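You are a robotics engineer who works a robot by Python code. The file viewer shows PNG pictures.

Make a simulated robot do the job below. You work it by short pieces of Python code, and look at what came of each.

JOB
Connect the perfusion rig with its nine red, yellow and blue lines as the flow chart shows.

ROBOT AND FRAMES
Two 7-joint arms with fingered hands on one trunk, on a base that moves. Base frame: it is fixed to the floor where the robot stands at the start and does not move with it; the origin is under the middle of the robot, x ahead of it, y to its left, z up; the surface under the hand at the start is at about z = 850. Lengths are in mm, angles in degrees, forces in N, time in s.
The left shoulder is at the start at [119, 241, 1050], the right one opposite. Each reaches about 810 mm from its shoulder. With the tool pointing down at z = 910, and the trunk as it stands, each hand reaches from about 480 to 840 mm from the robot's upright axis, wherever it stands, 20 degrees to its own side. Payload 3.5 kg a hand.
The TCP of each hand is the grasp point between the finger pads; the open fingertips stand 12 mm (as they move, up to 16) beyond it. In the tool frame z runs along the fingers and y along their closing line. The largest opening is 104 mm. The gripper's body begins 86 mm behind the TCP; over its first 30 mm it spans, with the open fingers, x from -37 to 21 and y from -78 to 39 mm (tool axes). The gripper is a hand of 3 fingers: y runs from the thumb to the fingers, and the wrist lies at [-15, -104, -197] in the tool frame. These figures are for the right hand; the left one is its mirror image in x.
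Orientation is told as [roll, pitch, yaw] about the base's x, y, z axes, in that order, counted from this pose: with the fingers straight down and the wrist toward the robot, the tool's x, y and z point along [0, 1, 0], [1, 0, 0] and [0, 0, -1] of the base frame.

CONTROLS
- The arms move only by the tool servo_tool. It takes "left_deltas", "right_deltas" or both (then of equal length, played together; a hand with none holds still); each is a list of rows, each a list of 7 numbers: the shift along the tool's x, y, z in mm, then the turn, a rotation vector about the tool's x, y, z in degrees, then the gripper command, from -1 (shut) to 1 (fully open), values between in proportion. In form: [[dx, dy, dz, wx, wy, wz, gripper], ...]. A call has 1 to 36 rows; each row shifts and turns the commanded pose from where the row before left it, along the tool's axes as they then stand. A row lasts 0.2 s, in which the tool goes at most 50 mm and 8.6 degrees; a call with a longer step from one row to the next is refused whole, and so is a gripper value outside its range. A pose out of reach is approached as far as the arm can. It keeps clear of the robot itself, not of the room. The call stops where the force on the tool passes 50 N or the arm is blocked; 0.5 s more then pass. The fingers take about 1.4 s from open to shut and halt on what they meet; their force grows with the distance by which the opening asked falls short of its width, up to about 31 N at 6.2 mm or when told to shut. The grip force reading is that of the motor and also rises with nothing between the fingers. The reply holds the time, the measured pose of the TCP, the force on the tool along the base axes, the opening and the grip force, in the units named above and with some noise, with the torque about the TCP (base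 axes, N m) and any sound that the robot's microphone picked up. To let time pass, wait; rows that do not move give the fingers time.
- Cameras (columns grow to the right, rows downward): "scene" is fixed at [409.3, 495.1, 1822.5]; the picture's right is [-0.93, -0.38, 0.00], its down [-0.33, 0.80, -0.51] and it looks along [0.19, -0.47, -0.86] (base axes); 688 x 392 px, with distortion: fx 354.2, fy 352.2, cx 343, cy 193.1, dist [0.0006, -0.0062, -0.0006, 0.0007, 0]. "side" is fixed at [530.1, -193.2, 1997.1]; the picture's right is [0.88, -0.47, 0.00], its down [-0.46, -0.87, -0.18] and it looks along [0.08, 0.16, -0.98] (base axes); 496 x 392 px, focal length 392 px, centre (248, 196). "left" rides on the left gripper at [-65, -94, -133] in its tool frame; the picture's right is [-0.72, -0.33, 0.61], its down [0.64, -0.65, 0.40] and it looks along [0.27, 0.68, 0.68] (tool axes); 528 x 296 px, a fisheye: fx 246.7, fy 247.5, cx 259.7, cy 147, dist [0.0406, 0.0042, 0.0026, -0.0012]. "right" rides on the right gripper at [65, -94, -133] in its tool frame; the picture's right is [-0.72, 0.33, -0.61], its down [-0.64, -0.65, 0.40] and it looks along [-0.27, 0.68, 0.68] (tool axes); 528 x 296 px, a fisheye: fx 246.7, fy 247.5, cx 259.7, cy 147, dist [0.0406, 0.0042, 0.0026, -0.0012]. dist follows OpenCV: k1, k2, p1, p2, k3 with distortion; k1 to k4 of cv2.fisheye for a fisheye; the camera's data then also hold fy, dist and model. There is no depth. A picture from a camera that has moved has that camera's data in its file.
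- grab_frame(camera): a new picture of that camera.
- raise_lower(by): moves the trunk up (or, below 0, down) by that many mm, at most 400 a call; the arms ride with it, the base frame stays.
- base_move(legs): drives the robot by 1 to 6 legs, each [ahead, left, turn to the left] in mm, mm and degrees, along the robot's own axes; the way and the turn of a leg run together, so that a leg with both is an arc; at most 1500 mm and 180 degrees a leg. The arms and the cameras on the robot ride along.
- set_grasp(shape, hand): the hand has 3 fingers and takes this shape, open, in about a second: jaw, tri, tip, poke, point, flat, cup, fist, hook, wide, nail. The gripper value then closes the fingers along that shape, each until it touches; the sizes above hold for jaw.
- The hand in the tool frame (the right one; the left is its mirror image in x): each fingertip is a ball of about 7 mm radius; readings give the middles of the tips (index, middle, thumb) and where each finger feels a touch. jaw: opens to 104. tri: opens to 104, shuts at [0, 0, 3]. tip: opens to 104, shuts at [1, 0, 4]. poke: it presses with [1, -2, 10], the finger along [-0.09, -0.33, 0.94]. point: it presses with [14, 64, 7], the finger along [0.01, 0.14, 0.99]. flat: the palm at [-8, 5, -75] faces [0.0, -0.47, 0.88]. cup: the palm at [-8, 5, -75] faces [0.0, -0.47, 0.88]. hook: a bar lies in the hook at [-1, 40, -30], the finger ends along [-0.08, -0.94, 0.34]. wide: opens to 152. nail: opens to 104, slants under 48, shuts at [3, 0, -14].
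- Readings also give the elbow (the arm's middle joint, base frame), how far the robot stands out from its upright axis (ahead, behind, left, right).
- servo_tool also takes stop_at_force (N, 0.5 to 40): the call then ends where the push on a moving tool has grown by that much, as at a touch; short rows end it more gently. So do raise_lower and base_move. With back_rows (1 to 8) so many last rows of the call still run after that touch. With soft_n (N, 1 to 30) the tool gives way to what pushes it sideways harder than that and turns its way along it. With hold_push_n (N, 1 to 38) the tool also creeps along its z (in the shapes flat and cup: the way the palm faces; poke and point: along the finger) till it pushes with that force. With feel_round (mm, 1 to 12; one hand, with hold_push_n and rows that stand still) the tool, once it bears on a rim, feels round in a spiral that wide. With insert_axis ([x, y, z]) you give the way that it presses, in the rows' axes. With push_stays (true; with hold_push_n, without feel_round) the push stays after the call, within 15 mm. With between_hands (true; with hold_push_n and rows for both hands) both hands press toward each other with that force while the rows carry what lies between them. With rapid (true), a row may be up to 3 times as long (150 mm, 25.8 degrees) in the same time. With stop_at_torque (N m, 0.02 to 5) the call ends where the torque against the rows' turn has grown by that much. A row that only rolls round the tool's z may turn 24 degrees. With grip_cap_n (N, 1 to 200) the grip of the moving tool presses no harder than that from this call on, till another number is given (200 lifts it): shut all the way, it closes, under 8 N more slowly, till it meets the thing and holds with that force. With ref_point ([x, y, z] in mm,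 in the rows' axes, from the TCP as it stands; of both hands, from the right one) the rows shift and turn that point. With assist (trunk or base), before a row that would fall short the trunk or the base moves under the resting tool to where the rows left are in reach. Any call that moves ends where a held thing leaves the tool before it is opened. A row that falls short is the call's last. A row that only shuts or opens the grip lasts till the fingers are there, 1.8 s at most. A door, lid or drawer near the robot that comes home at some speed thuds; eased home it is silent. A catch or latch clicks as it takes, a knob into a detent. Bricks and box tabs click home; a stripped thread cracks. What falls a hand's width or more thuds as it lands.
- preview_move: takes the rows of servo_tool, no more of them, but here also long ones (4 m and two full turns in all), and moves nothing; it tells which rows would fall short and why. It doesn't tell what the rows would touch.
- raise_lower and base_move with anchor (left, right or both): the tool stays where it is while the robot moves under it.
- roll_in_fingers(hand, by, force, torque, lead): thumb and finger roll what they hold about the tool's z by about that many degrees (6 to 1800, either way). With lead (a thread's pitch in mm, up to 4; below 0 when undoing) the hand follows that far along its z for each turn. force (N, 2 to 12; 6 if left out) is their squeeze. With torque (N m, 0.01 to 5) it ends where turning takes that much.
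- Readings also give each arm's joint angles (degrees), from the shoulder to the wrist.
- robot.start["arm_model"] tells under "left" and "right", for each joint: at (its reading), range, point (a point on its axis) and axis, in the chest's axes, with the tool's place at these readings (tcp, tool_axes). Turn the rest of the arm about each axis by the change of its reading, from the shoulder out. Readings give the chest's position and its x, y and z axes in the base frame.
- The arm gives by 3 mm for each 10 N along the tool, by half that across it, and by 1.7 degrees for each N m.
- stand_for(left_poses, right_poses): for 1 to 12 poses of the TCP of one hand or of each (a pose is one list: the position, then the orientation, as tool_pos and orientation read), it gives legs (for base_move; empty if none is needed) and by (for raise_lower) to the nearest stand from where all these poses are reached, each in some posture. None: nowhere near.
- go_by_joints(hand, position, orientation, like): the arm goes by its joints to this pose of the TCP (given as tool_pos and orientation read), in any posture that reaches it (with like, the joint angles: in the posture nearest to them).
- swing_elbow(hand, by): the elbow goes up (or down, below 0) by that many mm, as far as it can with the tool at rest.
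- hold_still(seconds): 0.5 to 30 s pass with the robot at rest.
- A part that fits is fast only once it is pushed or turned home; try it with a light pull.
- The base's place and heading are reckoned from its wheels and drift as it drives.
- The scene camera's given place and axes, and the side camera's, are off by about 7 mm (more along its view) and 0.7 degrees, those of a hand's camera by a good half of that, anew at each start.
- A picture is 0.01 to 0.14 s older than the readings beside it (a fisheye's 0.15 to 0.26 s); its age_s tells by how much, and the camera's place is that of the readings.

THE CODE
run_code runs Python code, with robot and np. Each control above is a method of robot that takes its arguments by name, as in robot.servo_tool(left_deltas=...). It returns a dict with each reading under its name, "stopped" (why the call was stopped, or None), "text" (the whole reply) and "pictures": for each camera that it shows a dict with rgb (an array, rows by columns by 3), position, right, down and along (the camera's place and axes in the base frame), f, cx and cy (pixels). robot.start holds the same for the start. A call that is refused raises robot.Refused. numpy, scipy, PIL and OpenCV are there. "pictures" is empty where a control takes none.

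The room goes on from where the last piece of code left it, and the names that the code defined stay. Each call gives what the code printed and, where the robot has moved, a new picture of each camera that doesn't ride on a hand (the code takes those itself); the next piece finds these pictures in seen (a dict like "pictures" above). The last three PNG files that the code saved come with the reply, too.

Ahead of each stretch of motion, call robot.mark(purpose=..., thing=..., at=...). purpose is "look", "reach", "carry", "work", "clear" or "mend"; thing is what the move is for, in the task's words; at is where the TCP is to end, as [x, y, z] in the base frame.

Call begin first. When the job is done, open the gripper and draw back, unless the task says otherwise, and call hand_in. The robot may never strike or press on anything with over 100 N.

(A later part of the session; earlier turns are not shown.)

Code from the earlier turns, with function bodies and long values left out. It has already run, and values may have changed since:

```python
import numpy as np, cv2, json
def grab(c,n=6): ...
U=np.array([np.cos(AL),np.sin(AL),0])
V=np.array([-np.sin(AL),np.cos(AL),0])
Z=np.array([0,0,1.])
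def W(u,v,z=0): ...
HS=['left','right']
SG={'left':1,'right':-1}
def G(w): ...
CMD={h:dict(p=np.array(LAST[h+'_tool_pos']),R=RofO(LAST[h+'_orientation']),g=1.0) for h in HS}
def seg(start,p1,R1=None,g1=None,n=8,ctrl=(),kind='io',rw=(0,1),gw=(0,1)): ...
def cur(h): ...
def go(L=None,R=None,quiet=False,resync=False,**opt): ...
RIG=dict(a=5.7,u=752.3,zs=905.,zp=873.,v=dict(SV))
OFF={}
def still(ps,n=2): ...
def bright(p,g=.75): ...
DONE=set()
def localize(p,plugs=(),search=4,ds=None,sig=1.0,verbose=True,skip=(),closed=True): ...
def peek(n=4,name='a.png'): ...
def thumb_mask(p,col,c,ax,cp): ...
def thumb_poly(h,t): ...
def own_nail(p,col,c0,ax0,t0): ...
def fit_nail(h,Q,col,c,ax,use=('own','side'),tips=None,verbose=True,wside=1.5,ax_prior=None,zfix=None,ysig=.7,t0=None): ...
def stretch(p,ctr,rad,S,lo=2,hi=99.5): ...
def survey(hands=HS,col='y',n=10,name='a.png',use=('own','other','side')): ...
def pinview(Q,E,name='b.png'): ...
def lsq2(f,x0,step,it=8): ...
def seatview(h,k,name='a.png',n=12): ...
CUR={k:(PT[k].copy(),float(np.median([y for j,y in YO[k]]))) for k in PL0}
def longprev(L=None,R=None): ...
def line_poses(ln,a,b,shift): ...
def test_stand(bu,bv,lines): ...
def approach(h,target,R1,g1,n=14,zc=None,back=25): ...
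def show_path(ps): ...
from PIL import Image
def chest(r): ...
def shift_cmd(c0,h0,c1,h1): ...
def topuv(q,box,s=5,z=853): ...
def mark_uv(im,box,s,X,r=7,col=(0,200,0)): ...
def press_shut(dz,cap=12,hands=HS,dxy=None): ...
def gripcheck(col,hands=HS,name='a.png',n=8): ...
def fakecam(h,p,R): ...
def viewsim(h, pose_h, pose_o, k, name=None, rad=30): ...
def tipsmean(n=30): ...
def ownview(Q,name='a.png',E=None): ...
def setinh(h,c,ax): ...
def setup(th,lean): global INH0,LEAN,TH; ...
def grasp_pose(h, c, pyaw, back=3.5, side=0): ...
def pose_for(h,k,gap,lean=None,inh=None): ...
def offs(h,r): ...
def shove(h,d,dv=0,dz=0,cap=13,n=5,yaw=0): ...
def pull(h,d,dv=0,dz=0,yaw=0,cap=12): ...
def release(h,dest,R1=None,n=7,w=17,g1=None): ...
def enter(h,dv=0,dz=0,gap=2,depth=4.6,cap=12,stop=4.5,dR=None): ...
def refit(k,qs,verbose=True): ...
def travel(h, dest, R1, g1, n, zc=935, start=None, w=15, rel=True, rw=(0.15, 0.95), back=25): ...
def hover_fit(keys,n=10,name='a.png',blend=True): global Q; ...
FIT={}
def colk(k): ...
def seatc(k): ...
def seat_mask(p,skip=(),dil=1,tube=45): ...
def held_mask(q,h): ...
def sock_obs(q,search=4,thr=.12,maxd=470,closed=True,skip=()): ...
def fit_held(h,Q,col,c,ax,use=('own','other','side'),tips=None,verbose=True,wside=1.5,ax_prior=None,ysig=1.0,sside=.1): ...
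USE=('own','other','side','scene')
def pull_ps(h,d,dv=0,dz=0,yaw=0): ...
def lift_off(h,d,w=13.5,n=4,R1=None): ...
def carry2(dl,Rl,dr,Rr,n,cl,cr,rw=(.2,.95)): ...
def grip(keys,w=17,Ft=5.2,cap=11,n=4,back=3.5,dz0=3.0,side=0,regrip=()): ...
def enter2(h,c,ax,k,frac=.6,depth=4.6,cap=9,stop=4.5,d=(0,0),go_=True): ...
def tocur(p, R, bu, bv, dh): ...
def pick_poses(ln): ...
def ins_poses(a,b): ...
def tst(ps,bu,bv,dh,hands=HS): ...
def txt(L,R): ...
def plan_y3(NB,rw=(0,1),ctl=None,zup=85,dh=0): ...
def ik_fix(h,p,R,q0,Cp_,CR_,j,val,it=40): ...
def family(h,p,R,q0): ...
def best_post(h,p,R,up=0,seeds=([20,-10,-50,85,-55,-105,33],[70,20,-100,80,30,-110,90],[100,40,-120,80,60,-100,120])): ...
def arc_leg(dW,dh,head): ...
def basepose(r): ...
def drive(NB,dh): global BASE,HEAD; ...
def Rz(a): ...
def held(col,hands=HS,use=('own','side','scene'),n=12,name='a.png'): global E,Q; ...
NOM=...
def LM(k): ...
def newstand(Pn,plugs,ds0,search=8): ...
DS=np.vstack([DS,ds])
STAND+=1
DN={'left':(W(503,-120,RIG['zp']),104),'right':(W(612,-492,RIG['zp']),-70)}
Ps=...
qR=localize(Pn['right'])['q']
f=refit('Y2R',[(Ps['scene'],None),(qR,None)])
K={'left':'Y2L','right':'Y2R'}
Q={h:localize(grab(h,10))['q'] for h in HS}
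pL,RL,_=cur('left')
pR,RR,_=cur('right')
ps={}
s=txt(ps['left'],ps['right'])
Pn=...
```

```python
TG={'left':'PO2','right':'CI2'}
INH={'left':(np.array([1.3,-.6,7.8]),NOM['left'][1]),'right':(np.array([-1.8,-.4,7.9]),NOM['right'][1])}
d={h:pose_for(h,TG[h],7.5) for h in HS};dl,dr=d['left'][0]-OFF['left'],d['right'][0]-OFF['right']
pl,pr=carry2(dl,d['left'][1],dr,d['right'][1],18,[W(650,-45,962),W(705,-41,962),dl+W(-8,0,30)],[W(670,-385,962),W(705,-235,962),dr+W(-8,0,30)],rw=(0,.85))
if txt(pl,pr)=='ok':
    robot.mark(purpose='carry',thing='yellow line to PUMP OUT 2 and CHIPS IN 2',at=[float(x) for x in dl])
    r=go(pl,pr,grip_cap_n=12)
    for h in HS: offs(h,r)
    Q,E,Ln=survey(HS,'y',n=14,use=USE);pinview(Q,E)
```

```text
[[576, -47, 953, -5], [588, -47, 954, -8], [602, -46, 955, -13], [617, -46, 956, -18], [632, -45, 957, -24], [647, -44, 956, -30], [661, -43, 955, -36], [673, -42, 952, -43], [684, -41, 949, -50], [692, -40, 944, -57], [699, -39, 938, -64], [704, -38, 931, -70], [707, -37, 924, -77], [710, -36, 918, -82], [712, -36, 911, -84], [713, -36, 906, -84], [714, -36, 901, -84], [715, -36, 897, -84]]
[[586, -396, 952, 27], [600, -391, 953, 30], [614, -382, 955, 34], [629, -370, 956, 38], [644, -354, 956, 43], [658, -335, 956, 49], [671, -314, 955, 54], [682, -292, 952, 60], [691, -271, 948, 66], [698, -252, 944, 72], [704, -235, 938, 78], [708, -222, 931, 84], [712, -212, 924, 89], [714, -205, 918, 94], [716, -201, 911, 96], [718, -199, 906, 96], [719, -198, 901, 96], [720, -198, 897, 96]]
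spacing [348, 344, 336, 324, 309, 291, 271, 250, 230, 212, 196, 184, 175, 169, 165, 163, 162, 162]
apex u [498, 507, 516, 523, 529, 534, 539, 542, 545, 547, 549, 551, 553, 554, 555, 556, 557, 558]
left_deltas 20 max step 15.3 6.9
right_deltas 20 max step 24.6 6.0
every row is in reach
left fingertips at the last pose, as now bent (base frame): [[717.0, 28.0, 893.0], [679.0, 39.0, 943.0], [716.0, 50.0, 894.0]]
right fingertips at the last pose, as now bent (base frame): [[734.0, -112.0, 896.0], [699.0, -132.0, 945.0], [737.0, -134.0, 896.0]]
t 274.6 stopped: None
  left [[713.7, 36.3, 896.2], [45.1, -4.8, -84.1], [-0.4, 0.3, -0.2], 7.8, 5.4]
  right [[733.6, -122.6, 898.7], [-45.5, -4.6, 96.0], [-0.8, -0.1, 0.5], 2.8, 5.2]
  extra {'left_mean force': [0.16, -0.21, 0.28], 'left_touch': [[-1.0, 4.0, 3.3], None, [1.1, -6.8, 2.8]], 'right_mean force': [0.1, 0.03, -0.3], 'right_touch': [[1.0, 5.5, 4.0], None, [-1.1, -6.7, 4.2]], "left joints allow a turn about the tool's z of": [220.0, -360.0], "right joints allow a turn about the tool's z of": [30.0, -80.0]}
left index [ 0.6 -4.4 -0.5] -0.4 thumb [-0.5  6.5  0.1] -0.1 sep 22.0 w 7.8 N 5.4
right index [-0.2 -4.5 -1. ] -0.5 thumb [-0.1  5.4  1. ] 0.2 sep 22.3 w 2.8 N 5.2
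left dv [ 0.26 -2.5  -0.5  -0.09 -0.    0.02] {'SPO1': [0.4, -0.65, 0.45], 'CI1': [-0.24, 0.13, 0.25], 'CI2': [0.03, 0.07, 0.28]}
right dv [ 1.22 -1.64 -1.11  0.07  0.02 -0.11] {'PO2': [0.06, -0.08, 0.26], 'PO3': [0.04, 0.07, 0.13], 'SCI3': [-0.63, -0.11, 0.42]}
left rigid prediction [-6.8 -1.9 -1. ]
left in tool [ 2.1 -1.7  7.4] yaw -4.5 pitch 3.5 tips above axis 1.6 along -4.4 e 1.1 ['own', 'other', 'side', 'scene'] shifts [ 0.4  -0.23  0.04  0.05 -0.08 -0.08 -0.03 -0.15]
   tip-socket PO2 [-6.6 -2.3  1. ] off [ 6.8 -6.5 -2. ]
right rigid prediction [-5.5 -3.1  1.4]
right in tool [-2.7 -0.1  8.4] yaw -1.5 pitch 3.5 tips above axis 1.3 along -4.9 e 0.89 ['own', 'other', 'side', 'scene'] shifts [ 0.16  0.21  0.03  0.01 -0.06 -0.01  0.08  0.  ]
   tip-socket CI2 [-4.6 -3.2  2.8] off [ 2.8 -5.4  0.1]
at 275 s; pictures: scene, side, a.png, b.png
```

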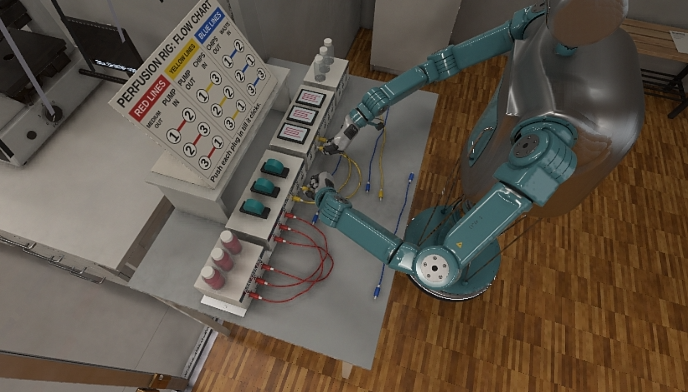

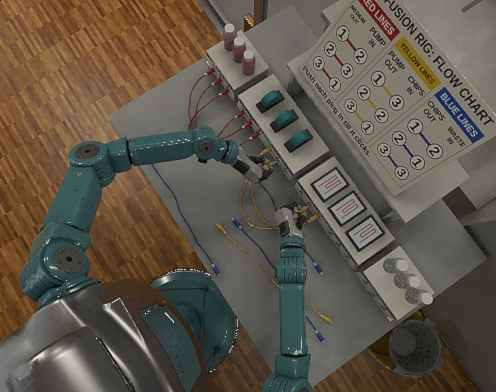

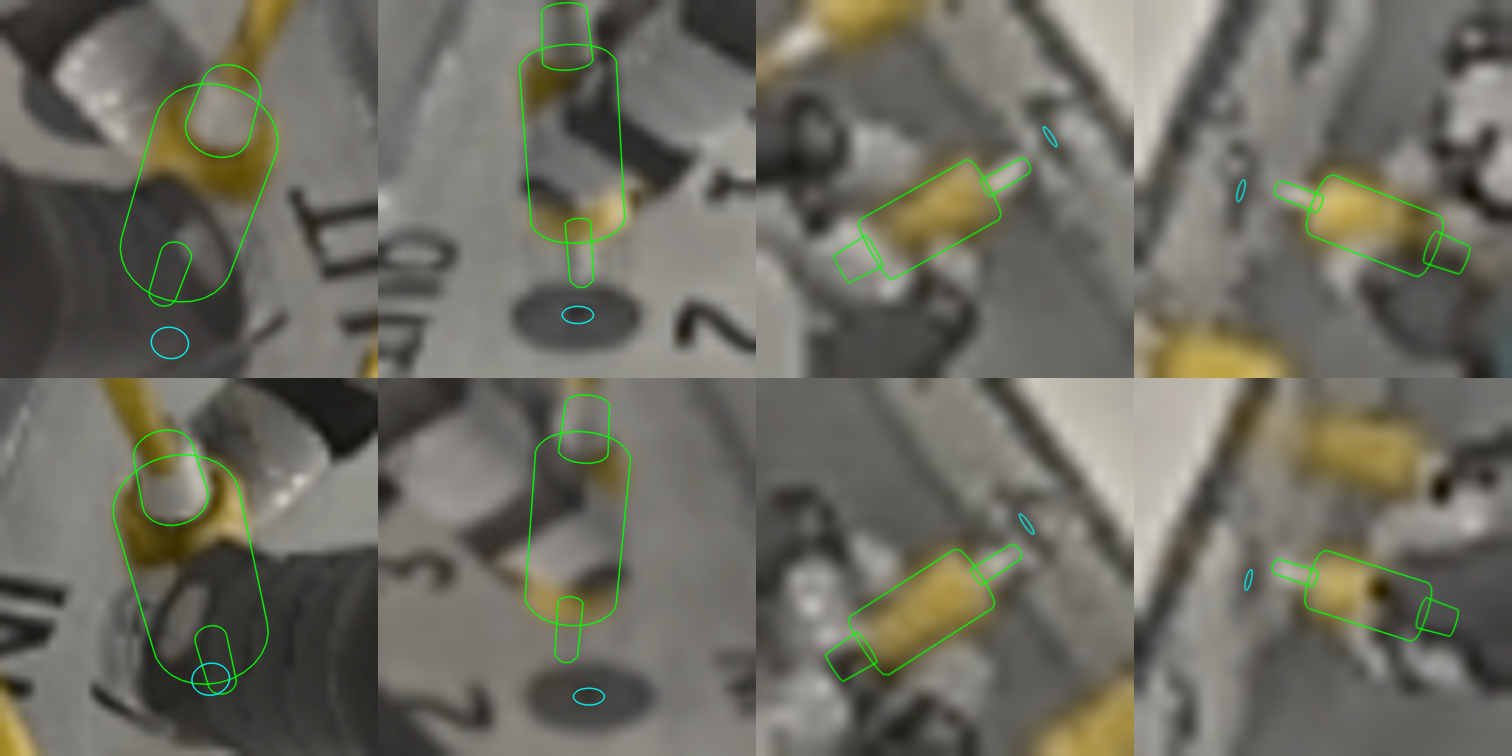

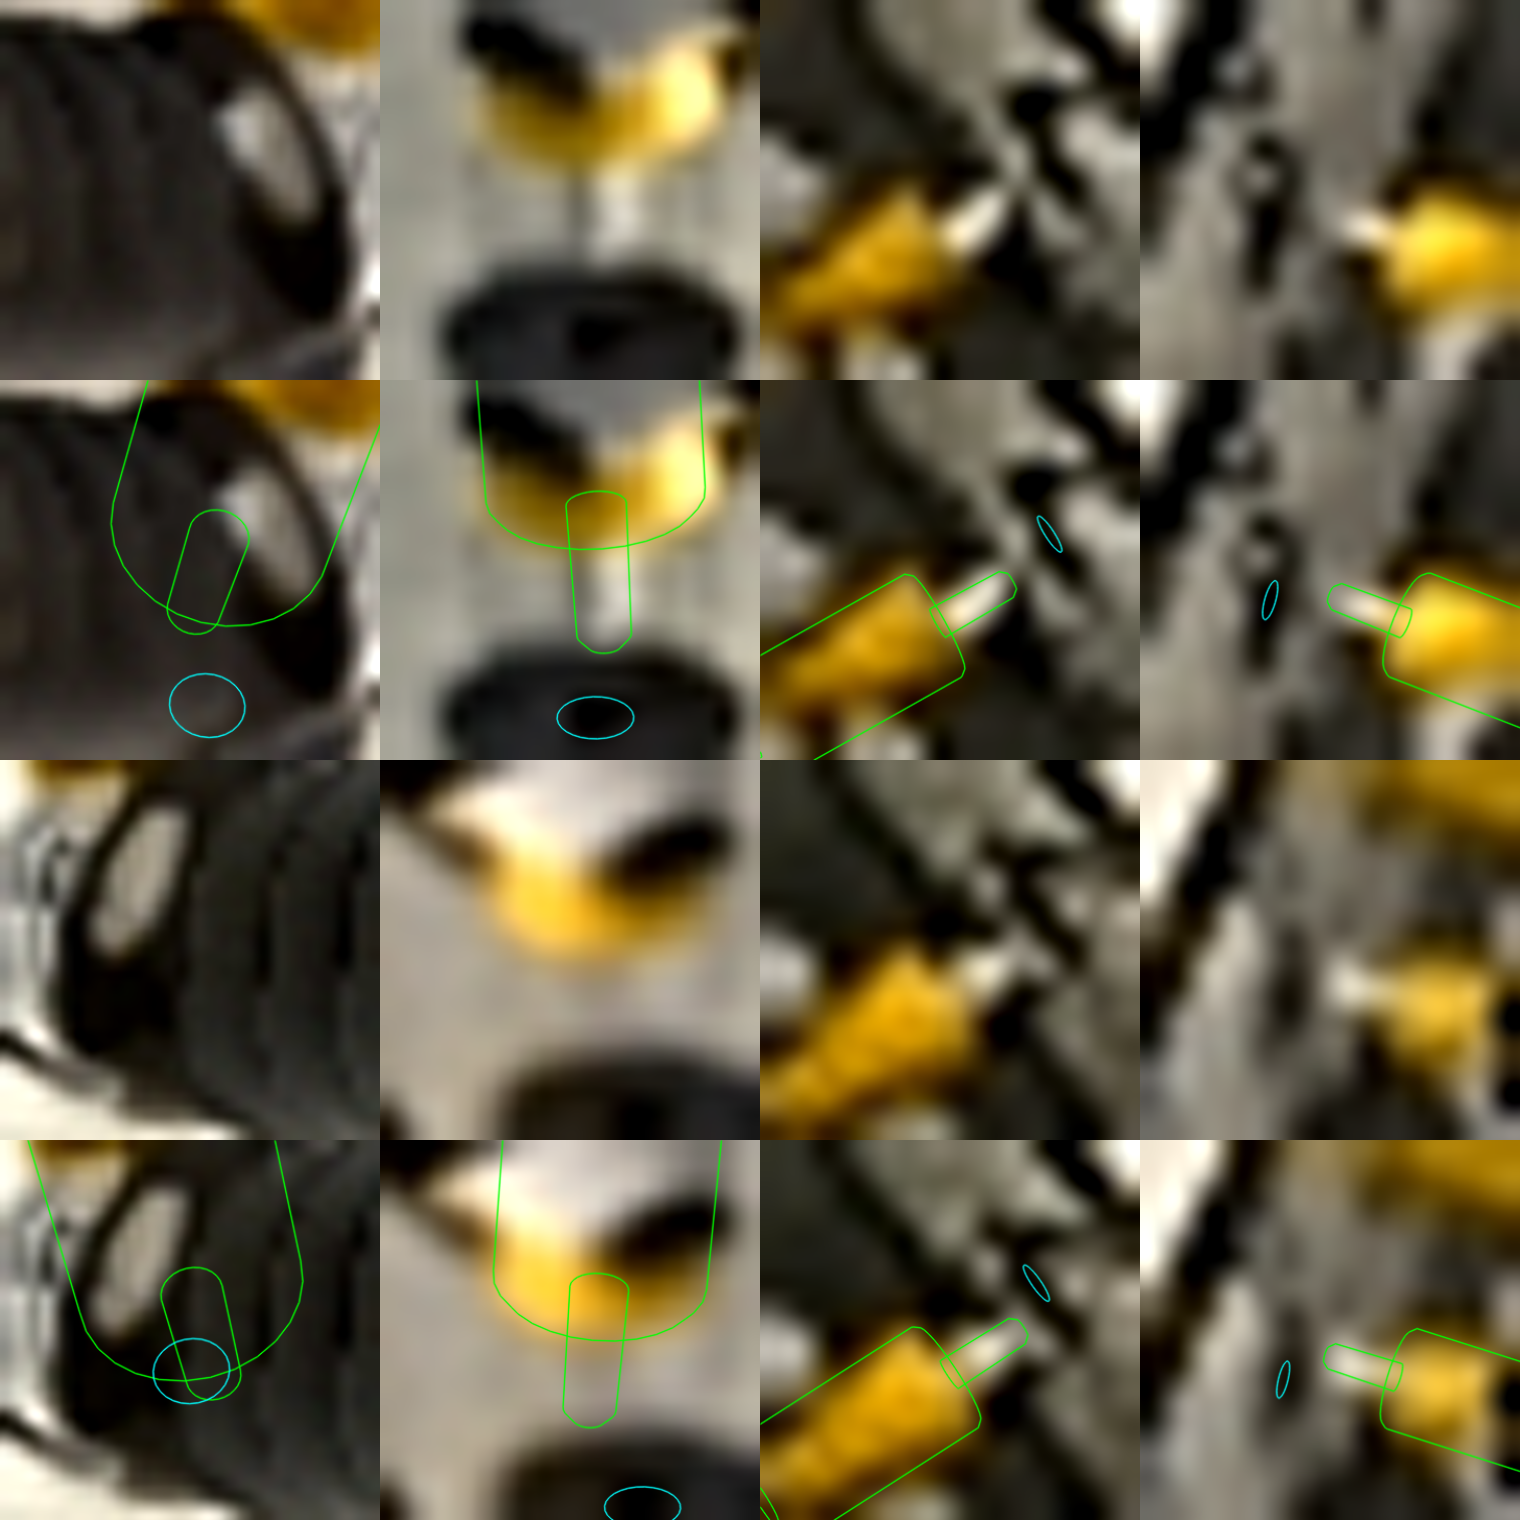

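```python
ds,_=newstand({h:Ln[h]['p'] for h in HS},{},DS[STAND],search=4);DS[STAND]=ds
Q,E,Ln=survey(HS,'y',n=14,use=USE)
robot.mark(purpose='work',thing='yellow line plug into PUMP OUT 2',at=[float(x) for x in CMD['left']['p']+U*11])
r=enter2('left',*E['left'],'PO2',frac=.6,cap=12)
Q,E,Ln=survey(HS,'y',n=10,use=USE);pinview(Q,{'left':E['left']})
```

```text
left dv [ 0.67 -2.93 -0.68 -0.1  -0.01  0.03] {'SPO1': [0.48, -0.24, 0.45], 'CI1': [-0.25, 0.09, 0.25], 'CI2': [0.01, 0.01, 0.28]}
right dv [ 1.59 -1.81 -1.34  0.11  0.01 -0.04] {'PO2': [0.05, -0.08, 0.25], 'PO3': [0.06, 0.05, 0.13], 'SCI3': [-0.51, -0.17, 0.42]}
ds [ 7.28  0.66 -0.65] dv [-0.1  -0.42 -0.56 -0.07  0.01  0.01  0.15  0.36 -0.93  0.05  0.02 -0.03] rms 0.66
left dv [-0.11 -0.44 -0.65 -0.09  0.    0.02] {'SPO1': [0.62, -0.3, 0.46], 'CI1': [-0.24, 0.08, 0.25], 'CI2': [-0.0, 0.02, 0.28]}
right dv [ 0.16  0.41 -1.04  0.08  0.03 -0.04] {'PO2': [0.04, -0.09, 0.26], 'PO3': [0.05, 0.07, 0.13], 'SCI3': [-0.48, -0.34, 0.42]}
left rigid prediction [-6.  -2.5 -1.2]
left in tool [ 1.7 -2.3  6.8] yaw -4.7 pitch 3.3 tips above axis 1.5 along -3.6 e 1.06 ['own', 'other', 'side', 'scene'] shifts [ 0.21 -0.2   0.01  0.06 -0.11 -0.09 -0.   -0.13]
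   tip-socket PO2 [-6.6 -2.3  0.8] off [ 7.6 -7.  -2.2]
right rigid prediction [-5.9 -3.4  1.4]
right in tool [-2.9  0.2  8.9] yaw -1.5 pitch 3.8 tips above axis 1.4 along -5.4 e 0.93 ['own', 'other', 'side', 'scene'] shifts [ 0.18  0.15  0.01  0.02 -0.07 -0.01  0.1   0.02]
   tip-socket CI2 [-4.5 -3.2  2.9] off [ 2.5 -5.7  0.2]
t 277.1 None
left moved [11.6  0.2  0.2] of [11.3  1.   0.1] F [-2.9 -0.4  0.2] [[-1.0, 7.4, 2.8], [8.9, -1.9, -58.8], [1.6, -13.3, 2.7]] None
left index [ 0.4 -3.4  0.2] 0.1 thumb [-1.   5.6  0.2] 0.4 sep 20.9 w 7.7 N 11.7
left dv [-1.22  1.57 -0.89 -0.07  0.02  0.01] {'SPO1': [0.58, 0.18, 0.41], 'CI1': [-0.04, -0.04, 0.12], 'CI2': [-0.03, 0.08, 0.25]}
right dv [ 0.26  0.44 -1.13  0.07  0.03 -0.05] {'PO3': [0.08, 0.07, 0.16], 'SCI3': [-0.39, -0.29, 0.39]}
left rigid prediction [ 4.1 -0.8  0.3]
left in tool [ 1.3 -3.1  5.8] yaw 2.7 pitch 2.0 tips above axis 1.7 along -2.8 e 1.27 ['own', 'other', 'side', 'scene'] shifts [ 0.44  0.45 -0.02 -0.07 -0.03  0.06 -0.05 -0.47]
   tip-socket PO2 [3.1 1.8 0.8] off [ 7.2 -7.7 -2. ]
right rigid prediction [-6.  -3.5  1.6]
right in tool [-2.6 -0.3  8.2] yaw 0.8 pitch 3.7 tips above axis 0.7 along -4.5 e 0.94 ['own', 'other', 'side', 'scene'] shifts [-0.19 -0.07 -0.04 -0.04 -0.05 -0.17 -0.07  0.02]
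   tip-socket CI2 [-5.2 -2.9  3.2] off [ 2.4 -5.7  0.3]
at 277 s; pictures: scene, side, a.png, b.png
```

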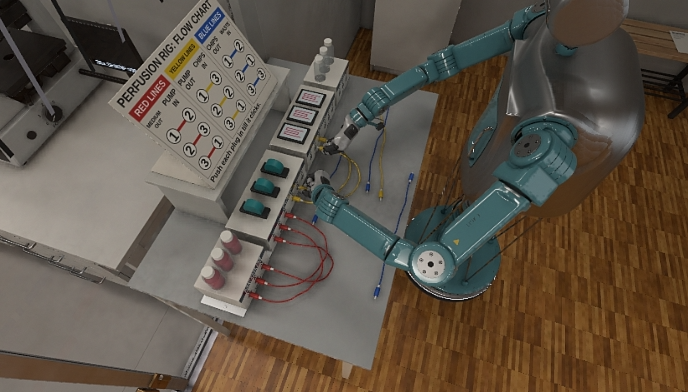

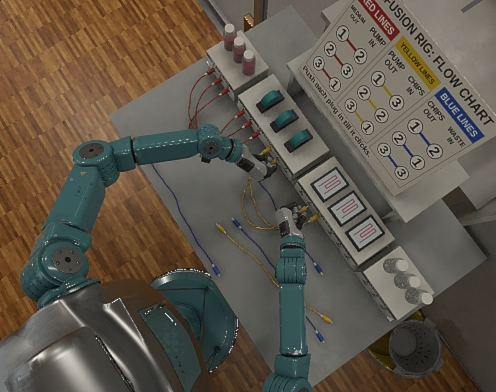

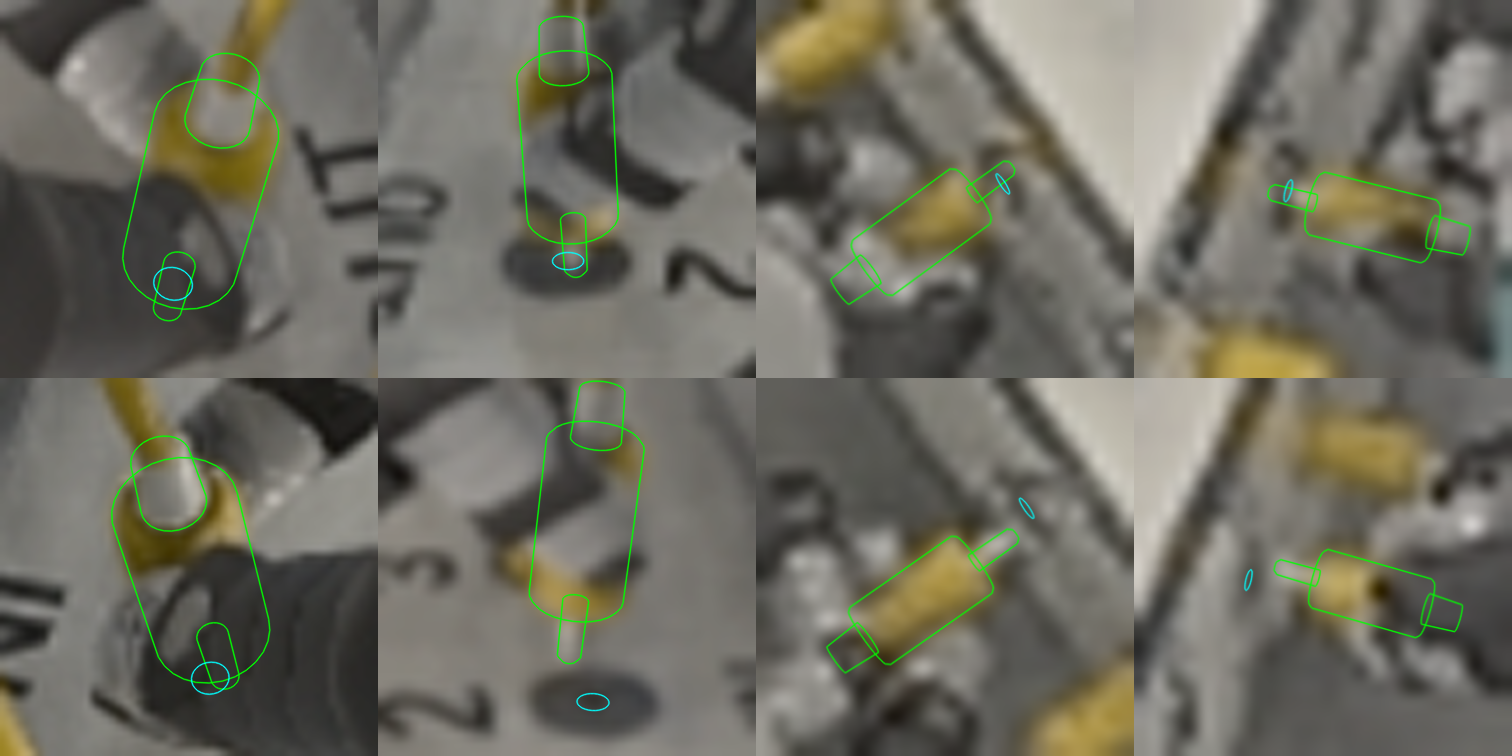

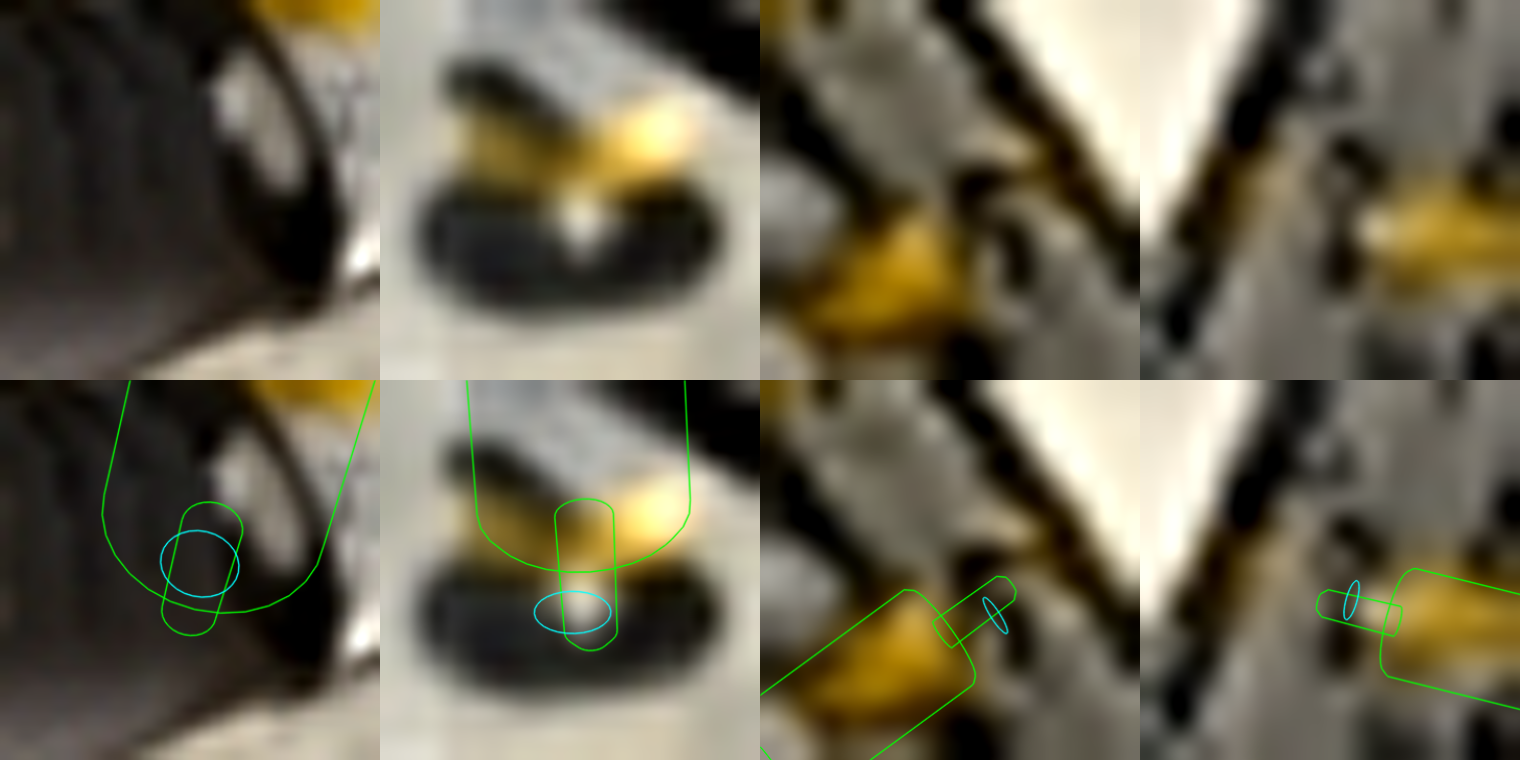

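```python
def home(h,k,label,d=15,dz=1.0,yaw=4,dv=1.0):
    robot.mark(purpose='work',thing=label,at=[float(x) for x in CMD[h]['p']+U*d])
    r=shove(h,d,dv*SG[h],dz,14,n=5,yaw=-yaw*SG[h])
    if 'snap' in str(r.get('heard')):
        robot.mark(purpose='work',thing='light pull on the '+label,at=[float(x) for x in CMD[h]['p']-U*12])
        r,F=pull(h,12.5,-1*SG[h],-1.5,yaw=(yaw-1)*SG[h])
        if F[0]>1.3: DONE.add(k);print('DONE',k)
    return r
r=home('left','PO2','yellow line plug in PUMP OUT 2')
Q,E,Ln=survey(['right'],'y',n=14,use=USE);pinview(Q,E)
```

```text
t 278.7 None HEARD snap
left moved [8.5 0.2 1.1] F [-13.1   0.8   1.5] [[-1.0, 7.4, 2.8], [8.9, -1.9, -58.8], [-0.2, -13.1, 3.2]]
left index [ 0.2 -3.4  0.3] 0.3 thumb [0.3 5.8 0.4] -0.4 sep 20.5 w 7.9 N 14.2
t 280.0 None HEARD None
left moved [-4.1  1.2 -0.8] F [ 4.2  1.2 -0.6]
left index [ 0.7 -3.7 -0.3] -0.4 thumb [-1.4  5.8 -0.2] 0.4 sep 20.5 w 6.9 N 12.3
DONE PO2
left dv [ 0.15  1.31  0.22 -0.14 -0.03  0.07] {'SPO1': [0.54, -0.01, 0.39], 'CI1': [-0.08, 0.01, 0.12], 'CI2': [0.01, 0.06, 0.25]}
right dv [ 0.36  0.39 -1.03  0.05  0.02 -0.04] {'PO3': [0.08, 0.08, 0.19], 'SCI3': [-0.37, -0.32, 0.43]}
right rigid prediction [-5.2 -3.5  1.2]
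right in tool [-2.7  0.6  8. ] yaw -3.4 pitch 1.9 tips above axis 0.8 along -5.2 e 1.07 ['own', 'other', 'side', 'scene'] shifts [-0.2   0.38 -0.01  0.01 -0.11 -0.09  0.01 -0.04]
   tip-socket CI2 [-4.5 -3.6  2.4] off [ 3.2 -5.7 -0. ]
at 280 s; pictures: scene, side, a.png, b.png
```

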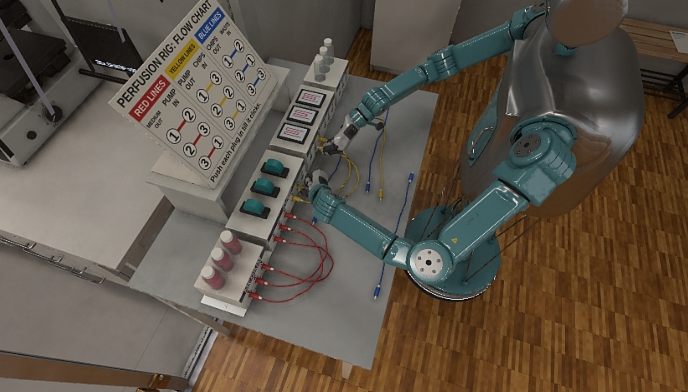

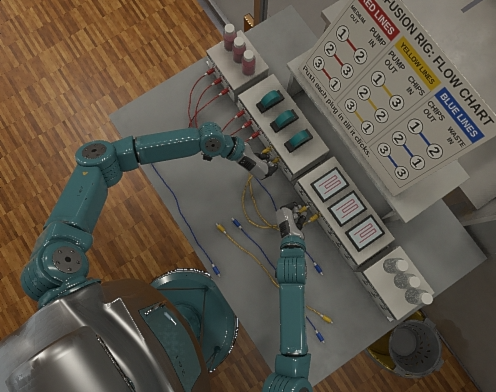

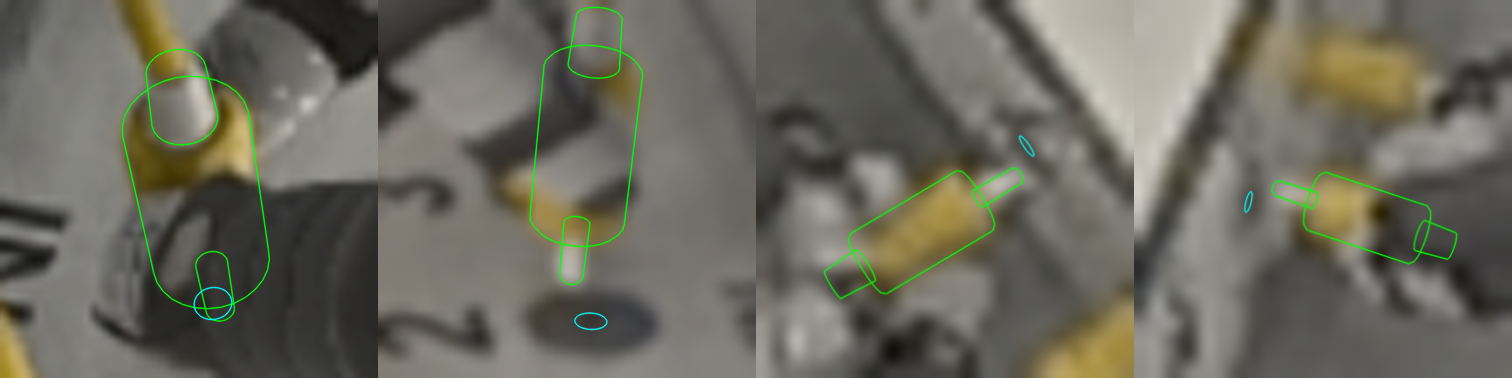

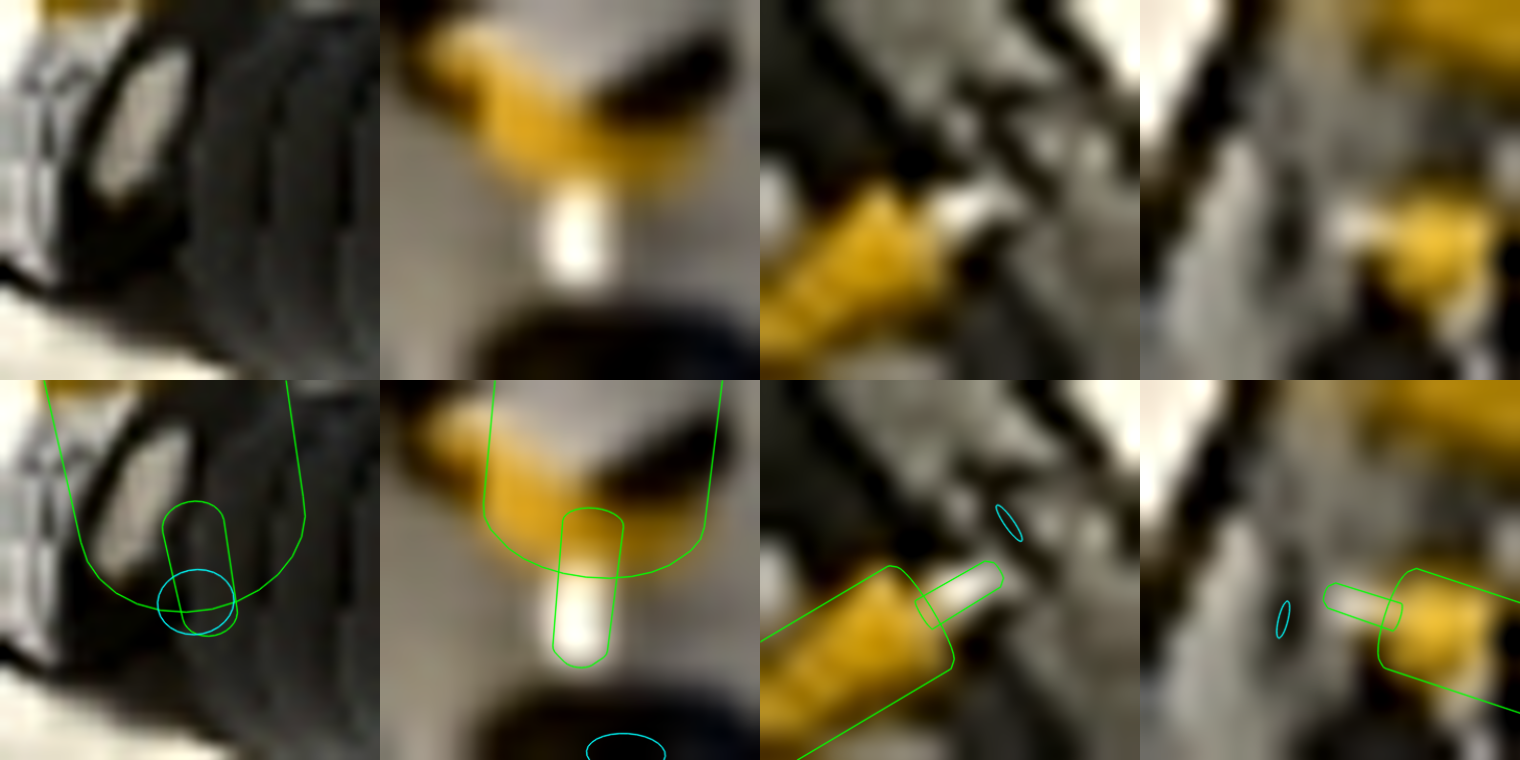

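```python
robot.mark(purpose='work',thing='yellow line plug into CHIPS IN 2',at=[float(x) for x in CMD['right']['p']+U*9])
r=enter2('right',*E['right'],'CI2',frac=.6,cap=12,d=(-0.4,-0.2))
Q,E,Ln=survey(['right'],'y',n=10,use=USE);pinview(Q,E)
```

```text
t 282.3 None
right moved [ 8.6  2.7 -1.1] of [ 9.1  2.2 -2. ] F [-1.8 -0.9  0.3] [[2.0, 9.1, 3.8], [-9.5, -1.9, -58.1], [-1.1, -12.3, 3.8]] None
right index [-0.7 -4.5 -0.1] -0.2 thumb [-0.5  5.8 -1. ] -1.5 sep 21.6 w 5.0 N 12.2
left dv [ 0.32  1.37  0.25 -0.13 -0.03  0.04] {'SPO1': [0.56, -0.09, 0.44], 'CI1': [-0.06, 0.04, 0.12], 'CO3': [-0.04, -0.12, 0.25]}
right dv [ 0.65  0.86 -1.68  0.05  0.03 -0.07] {'PO3': [0.08, 0.14, 0.19], 'SCI3': [-0.27, -0.34, 0.36]}
right rigid prediction [3.5 0.  0.3]
right in tool [-2.1  0.2  7.7] yaw 1.4 pitch 2.6 tips above axis 1.1 along -4.4 e 1.18 ['own', 'other', 'side', 'scene'] shifts [ 0.05  0.19 -0.01  0.01 -0.21 -0.09 -0.08 -0.15]
   tip-socket CI2 [2.8 0.6 0.8] off [ 2.1 -5.5  0.5]
at 282 s; pictures: scene, side, a.png, b.png
```

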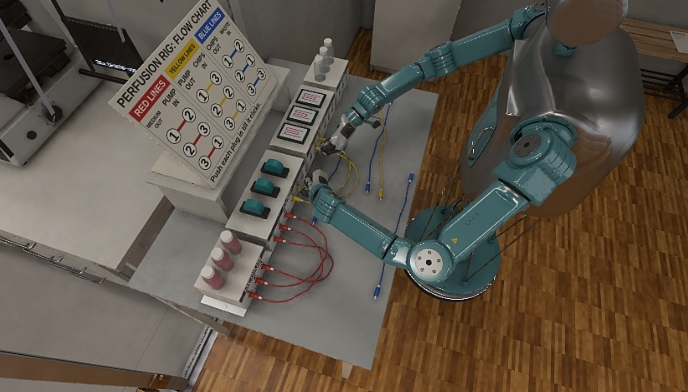

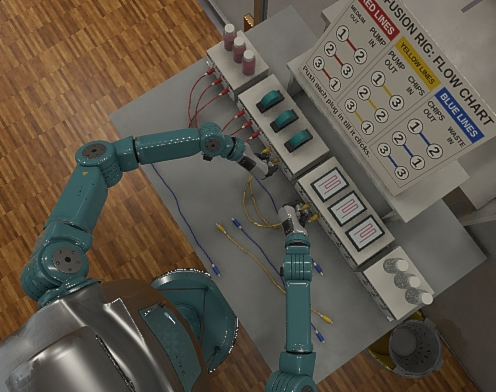

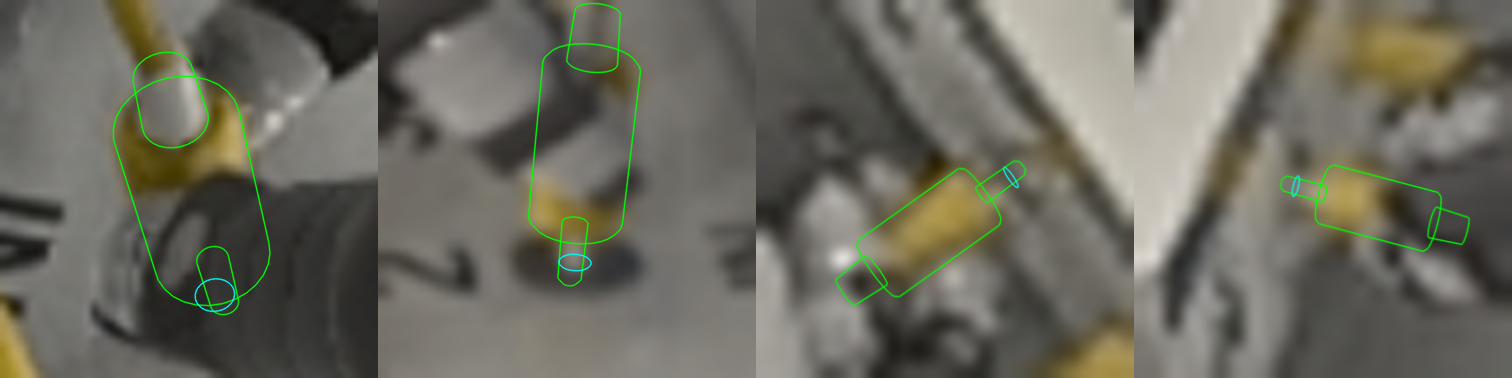

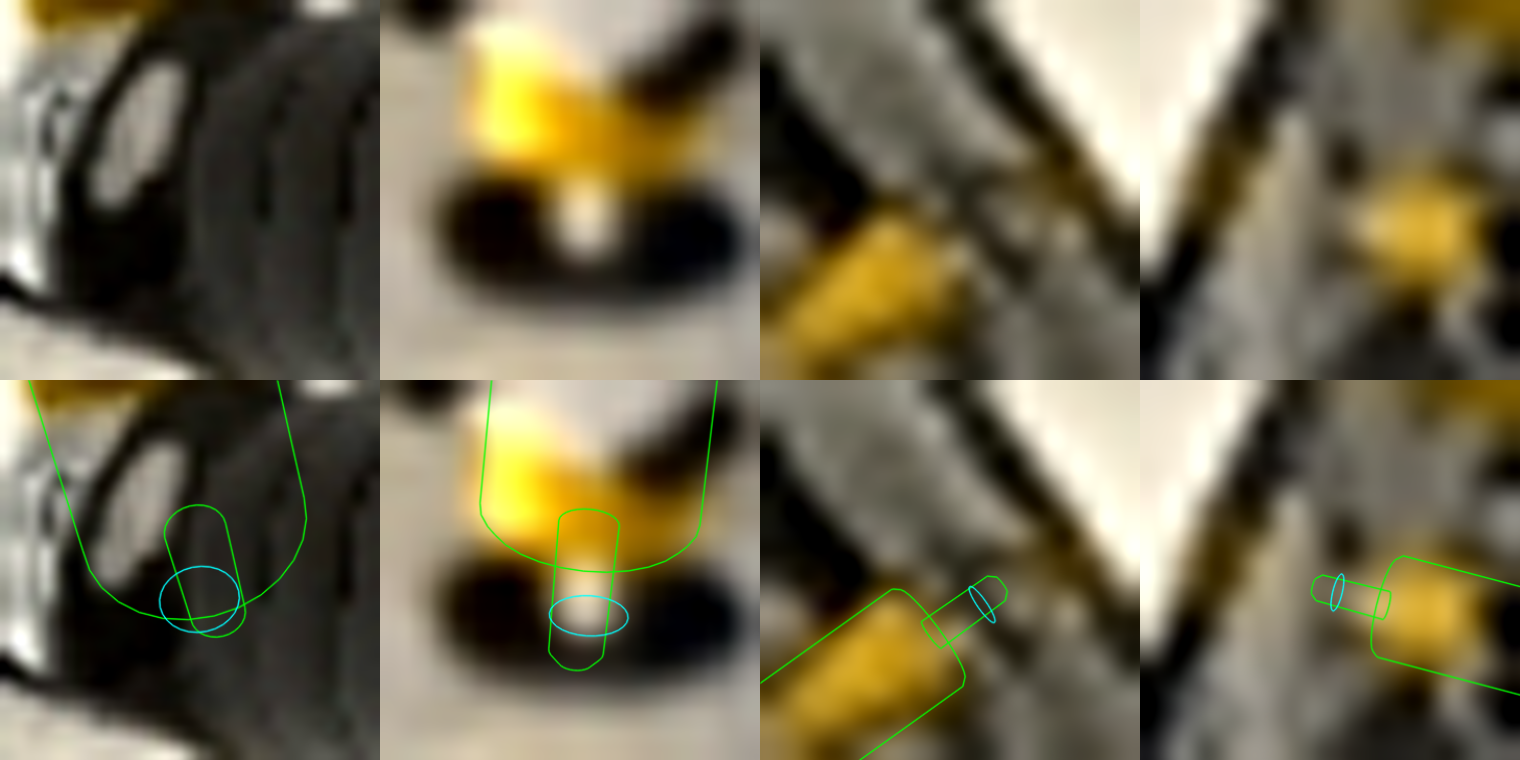

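```python
r=home('right','CI2','yellow line plug in CHIPS IN 2',d=15.5)
Ps={c:grab(c,14) for c in ['side','scene']}
box=(400,770,-600,80)
Image.fromarray(np.vstack([topuv(Ps[c],box,2.1,855) for c in ['side','scene']])).save('a.png')
for k in ['Y3L','Y3R','B2L','B2R','B1L','B1R']: refit(k,[(Ps['side'],None),(Ps['scene'],None)])
```

```text
t 284.2 None HEARD snap
right moved [10.8  0.   1.3] F [-14.   -3.8   2.3] [[0.4, 9.3, 4.0], [-9.5, -1.9, -58.1], [2.5, -12.2, 2.9]]
right index [ 0.7 -4.2  0. ] 0.8 thumb [0.2 4.7 0.6] 0.2 sep 21.6 w 5.6 N 14.0
t 285.6 None HEARD None
right moved [-4.  -0.5 -1.3] F [5.7 0.3 1.5]
right index [ 0.5 -4.9  1.4] 1.8 thumb [1.2 5.3 2. ] 1.8 sep 20.0 w 4.8 N 12.1
DONE CI2
Y3L side [ 506.2 -113.8  856.6] 107.2 0.99
Y3L scene [ 505.4 -114.1  856.6] 107.8 1.15
Y3R side [ 614.4 -493.9  856.6] -60.5 1.1
Y3R scene [ 615.1 -494.3  856.6] -84.4 1.43
B2L side [ 553.  -126.1  856.6] 103.9 0.65
B2L scene [ 553.8 -125.7  856.6] 108.1 0.71
B2R side [ 570.5 -521.9  856.6] -84.9 1.27
B2R scene [ 571.4 -521.1  856.6] -90.5 1.05
B1L side [673.6  30.4 856.6] 101.1 1.19
B1L scene [675.1  28.2 856.6] 93.7 2.21
B1R side [ 675.4 -366.8  856.6] -81.6 1.58
B1R scene [ 676.9 -367.3  856.6] -98.7 1.39
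at 286 s; pictures: scene, side, a.png
```

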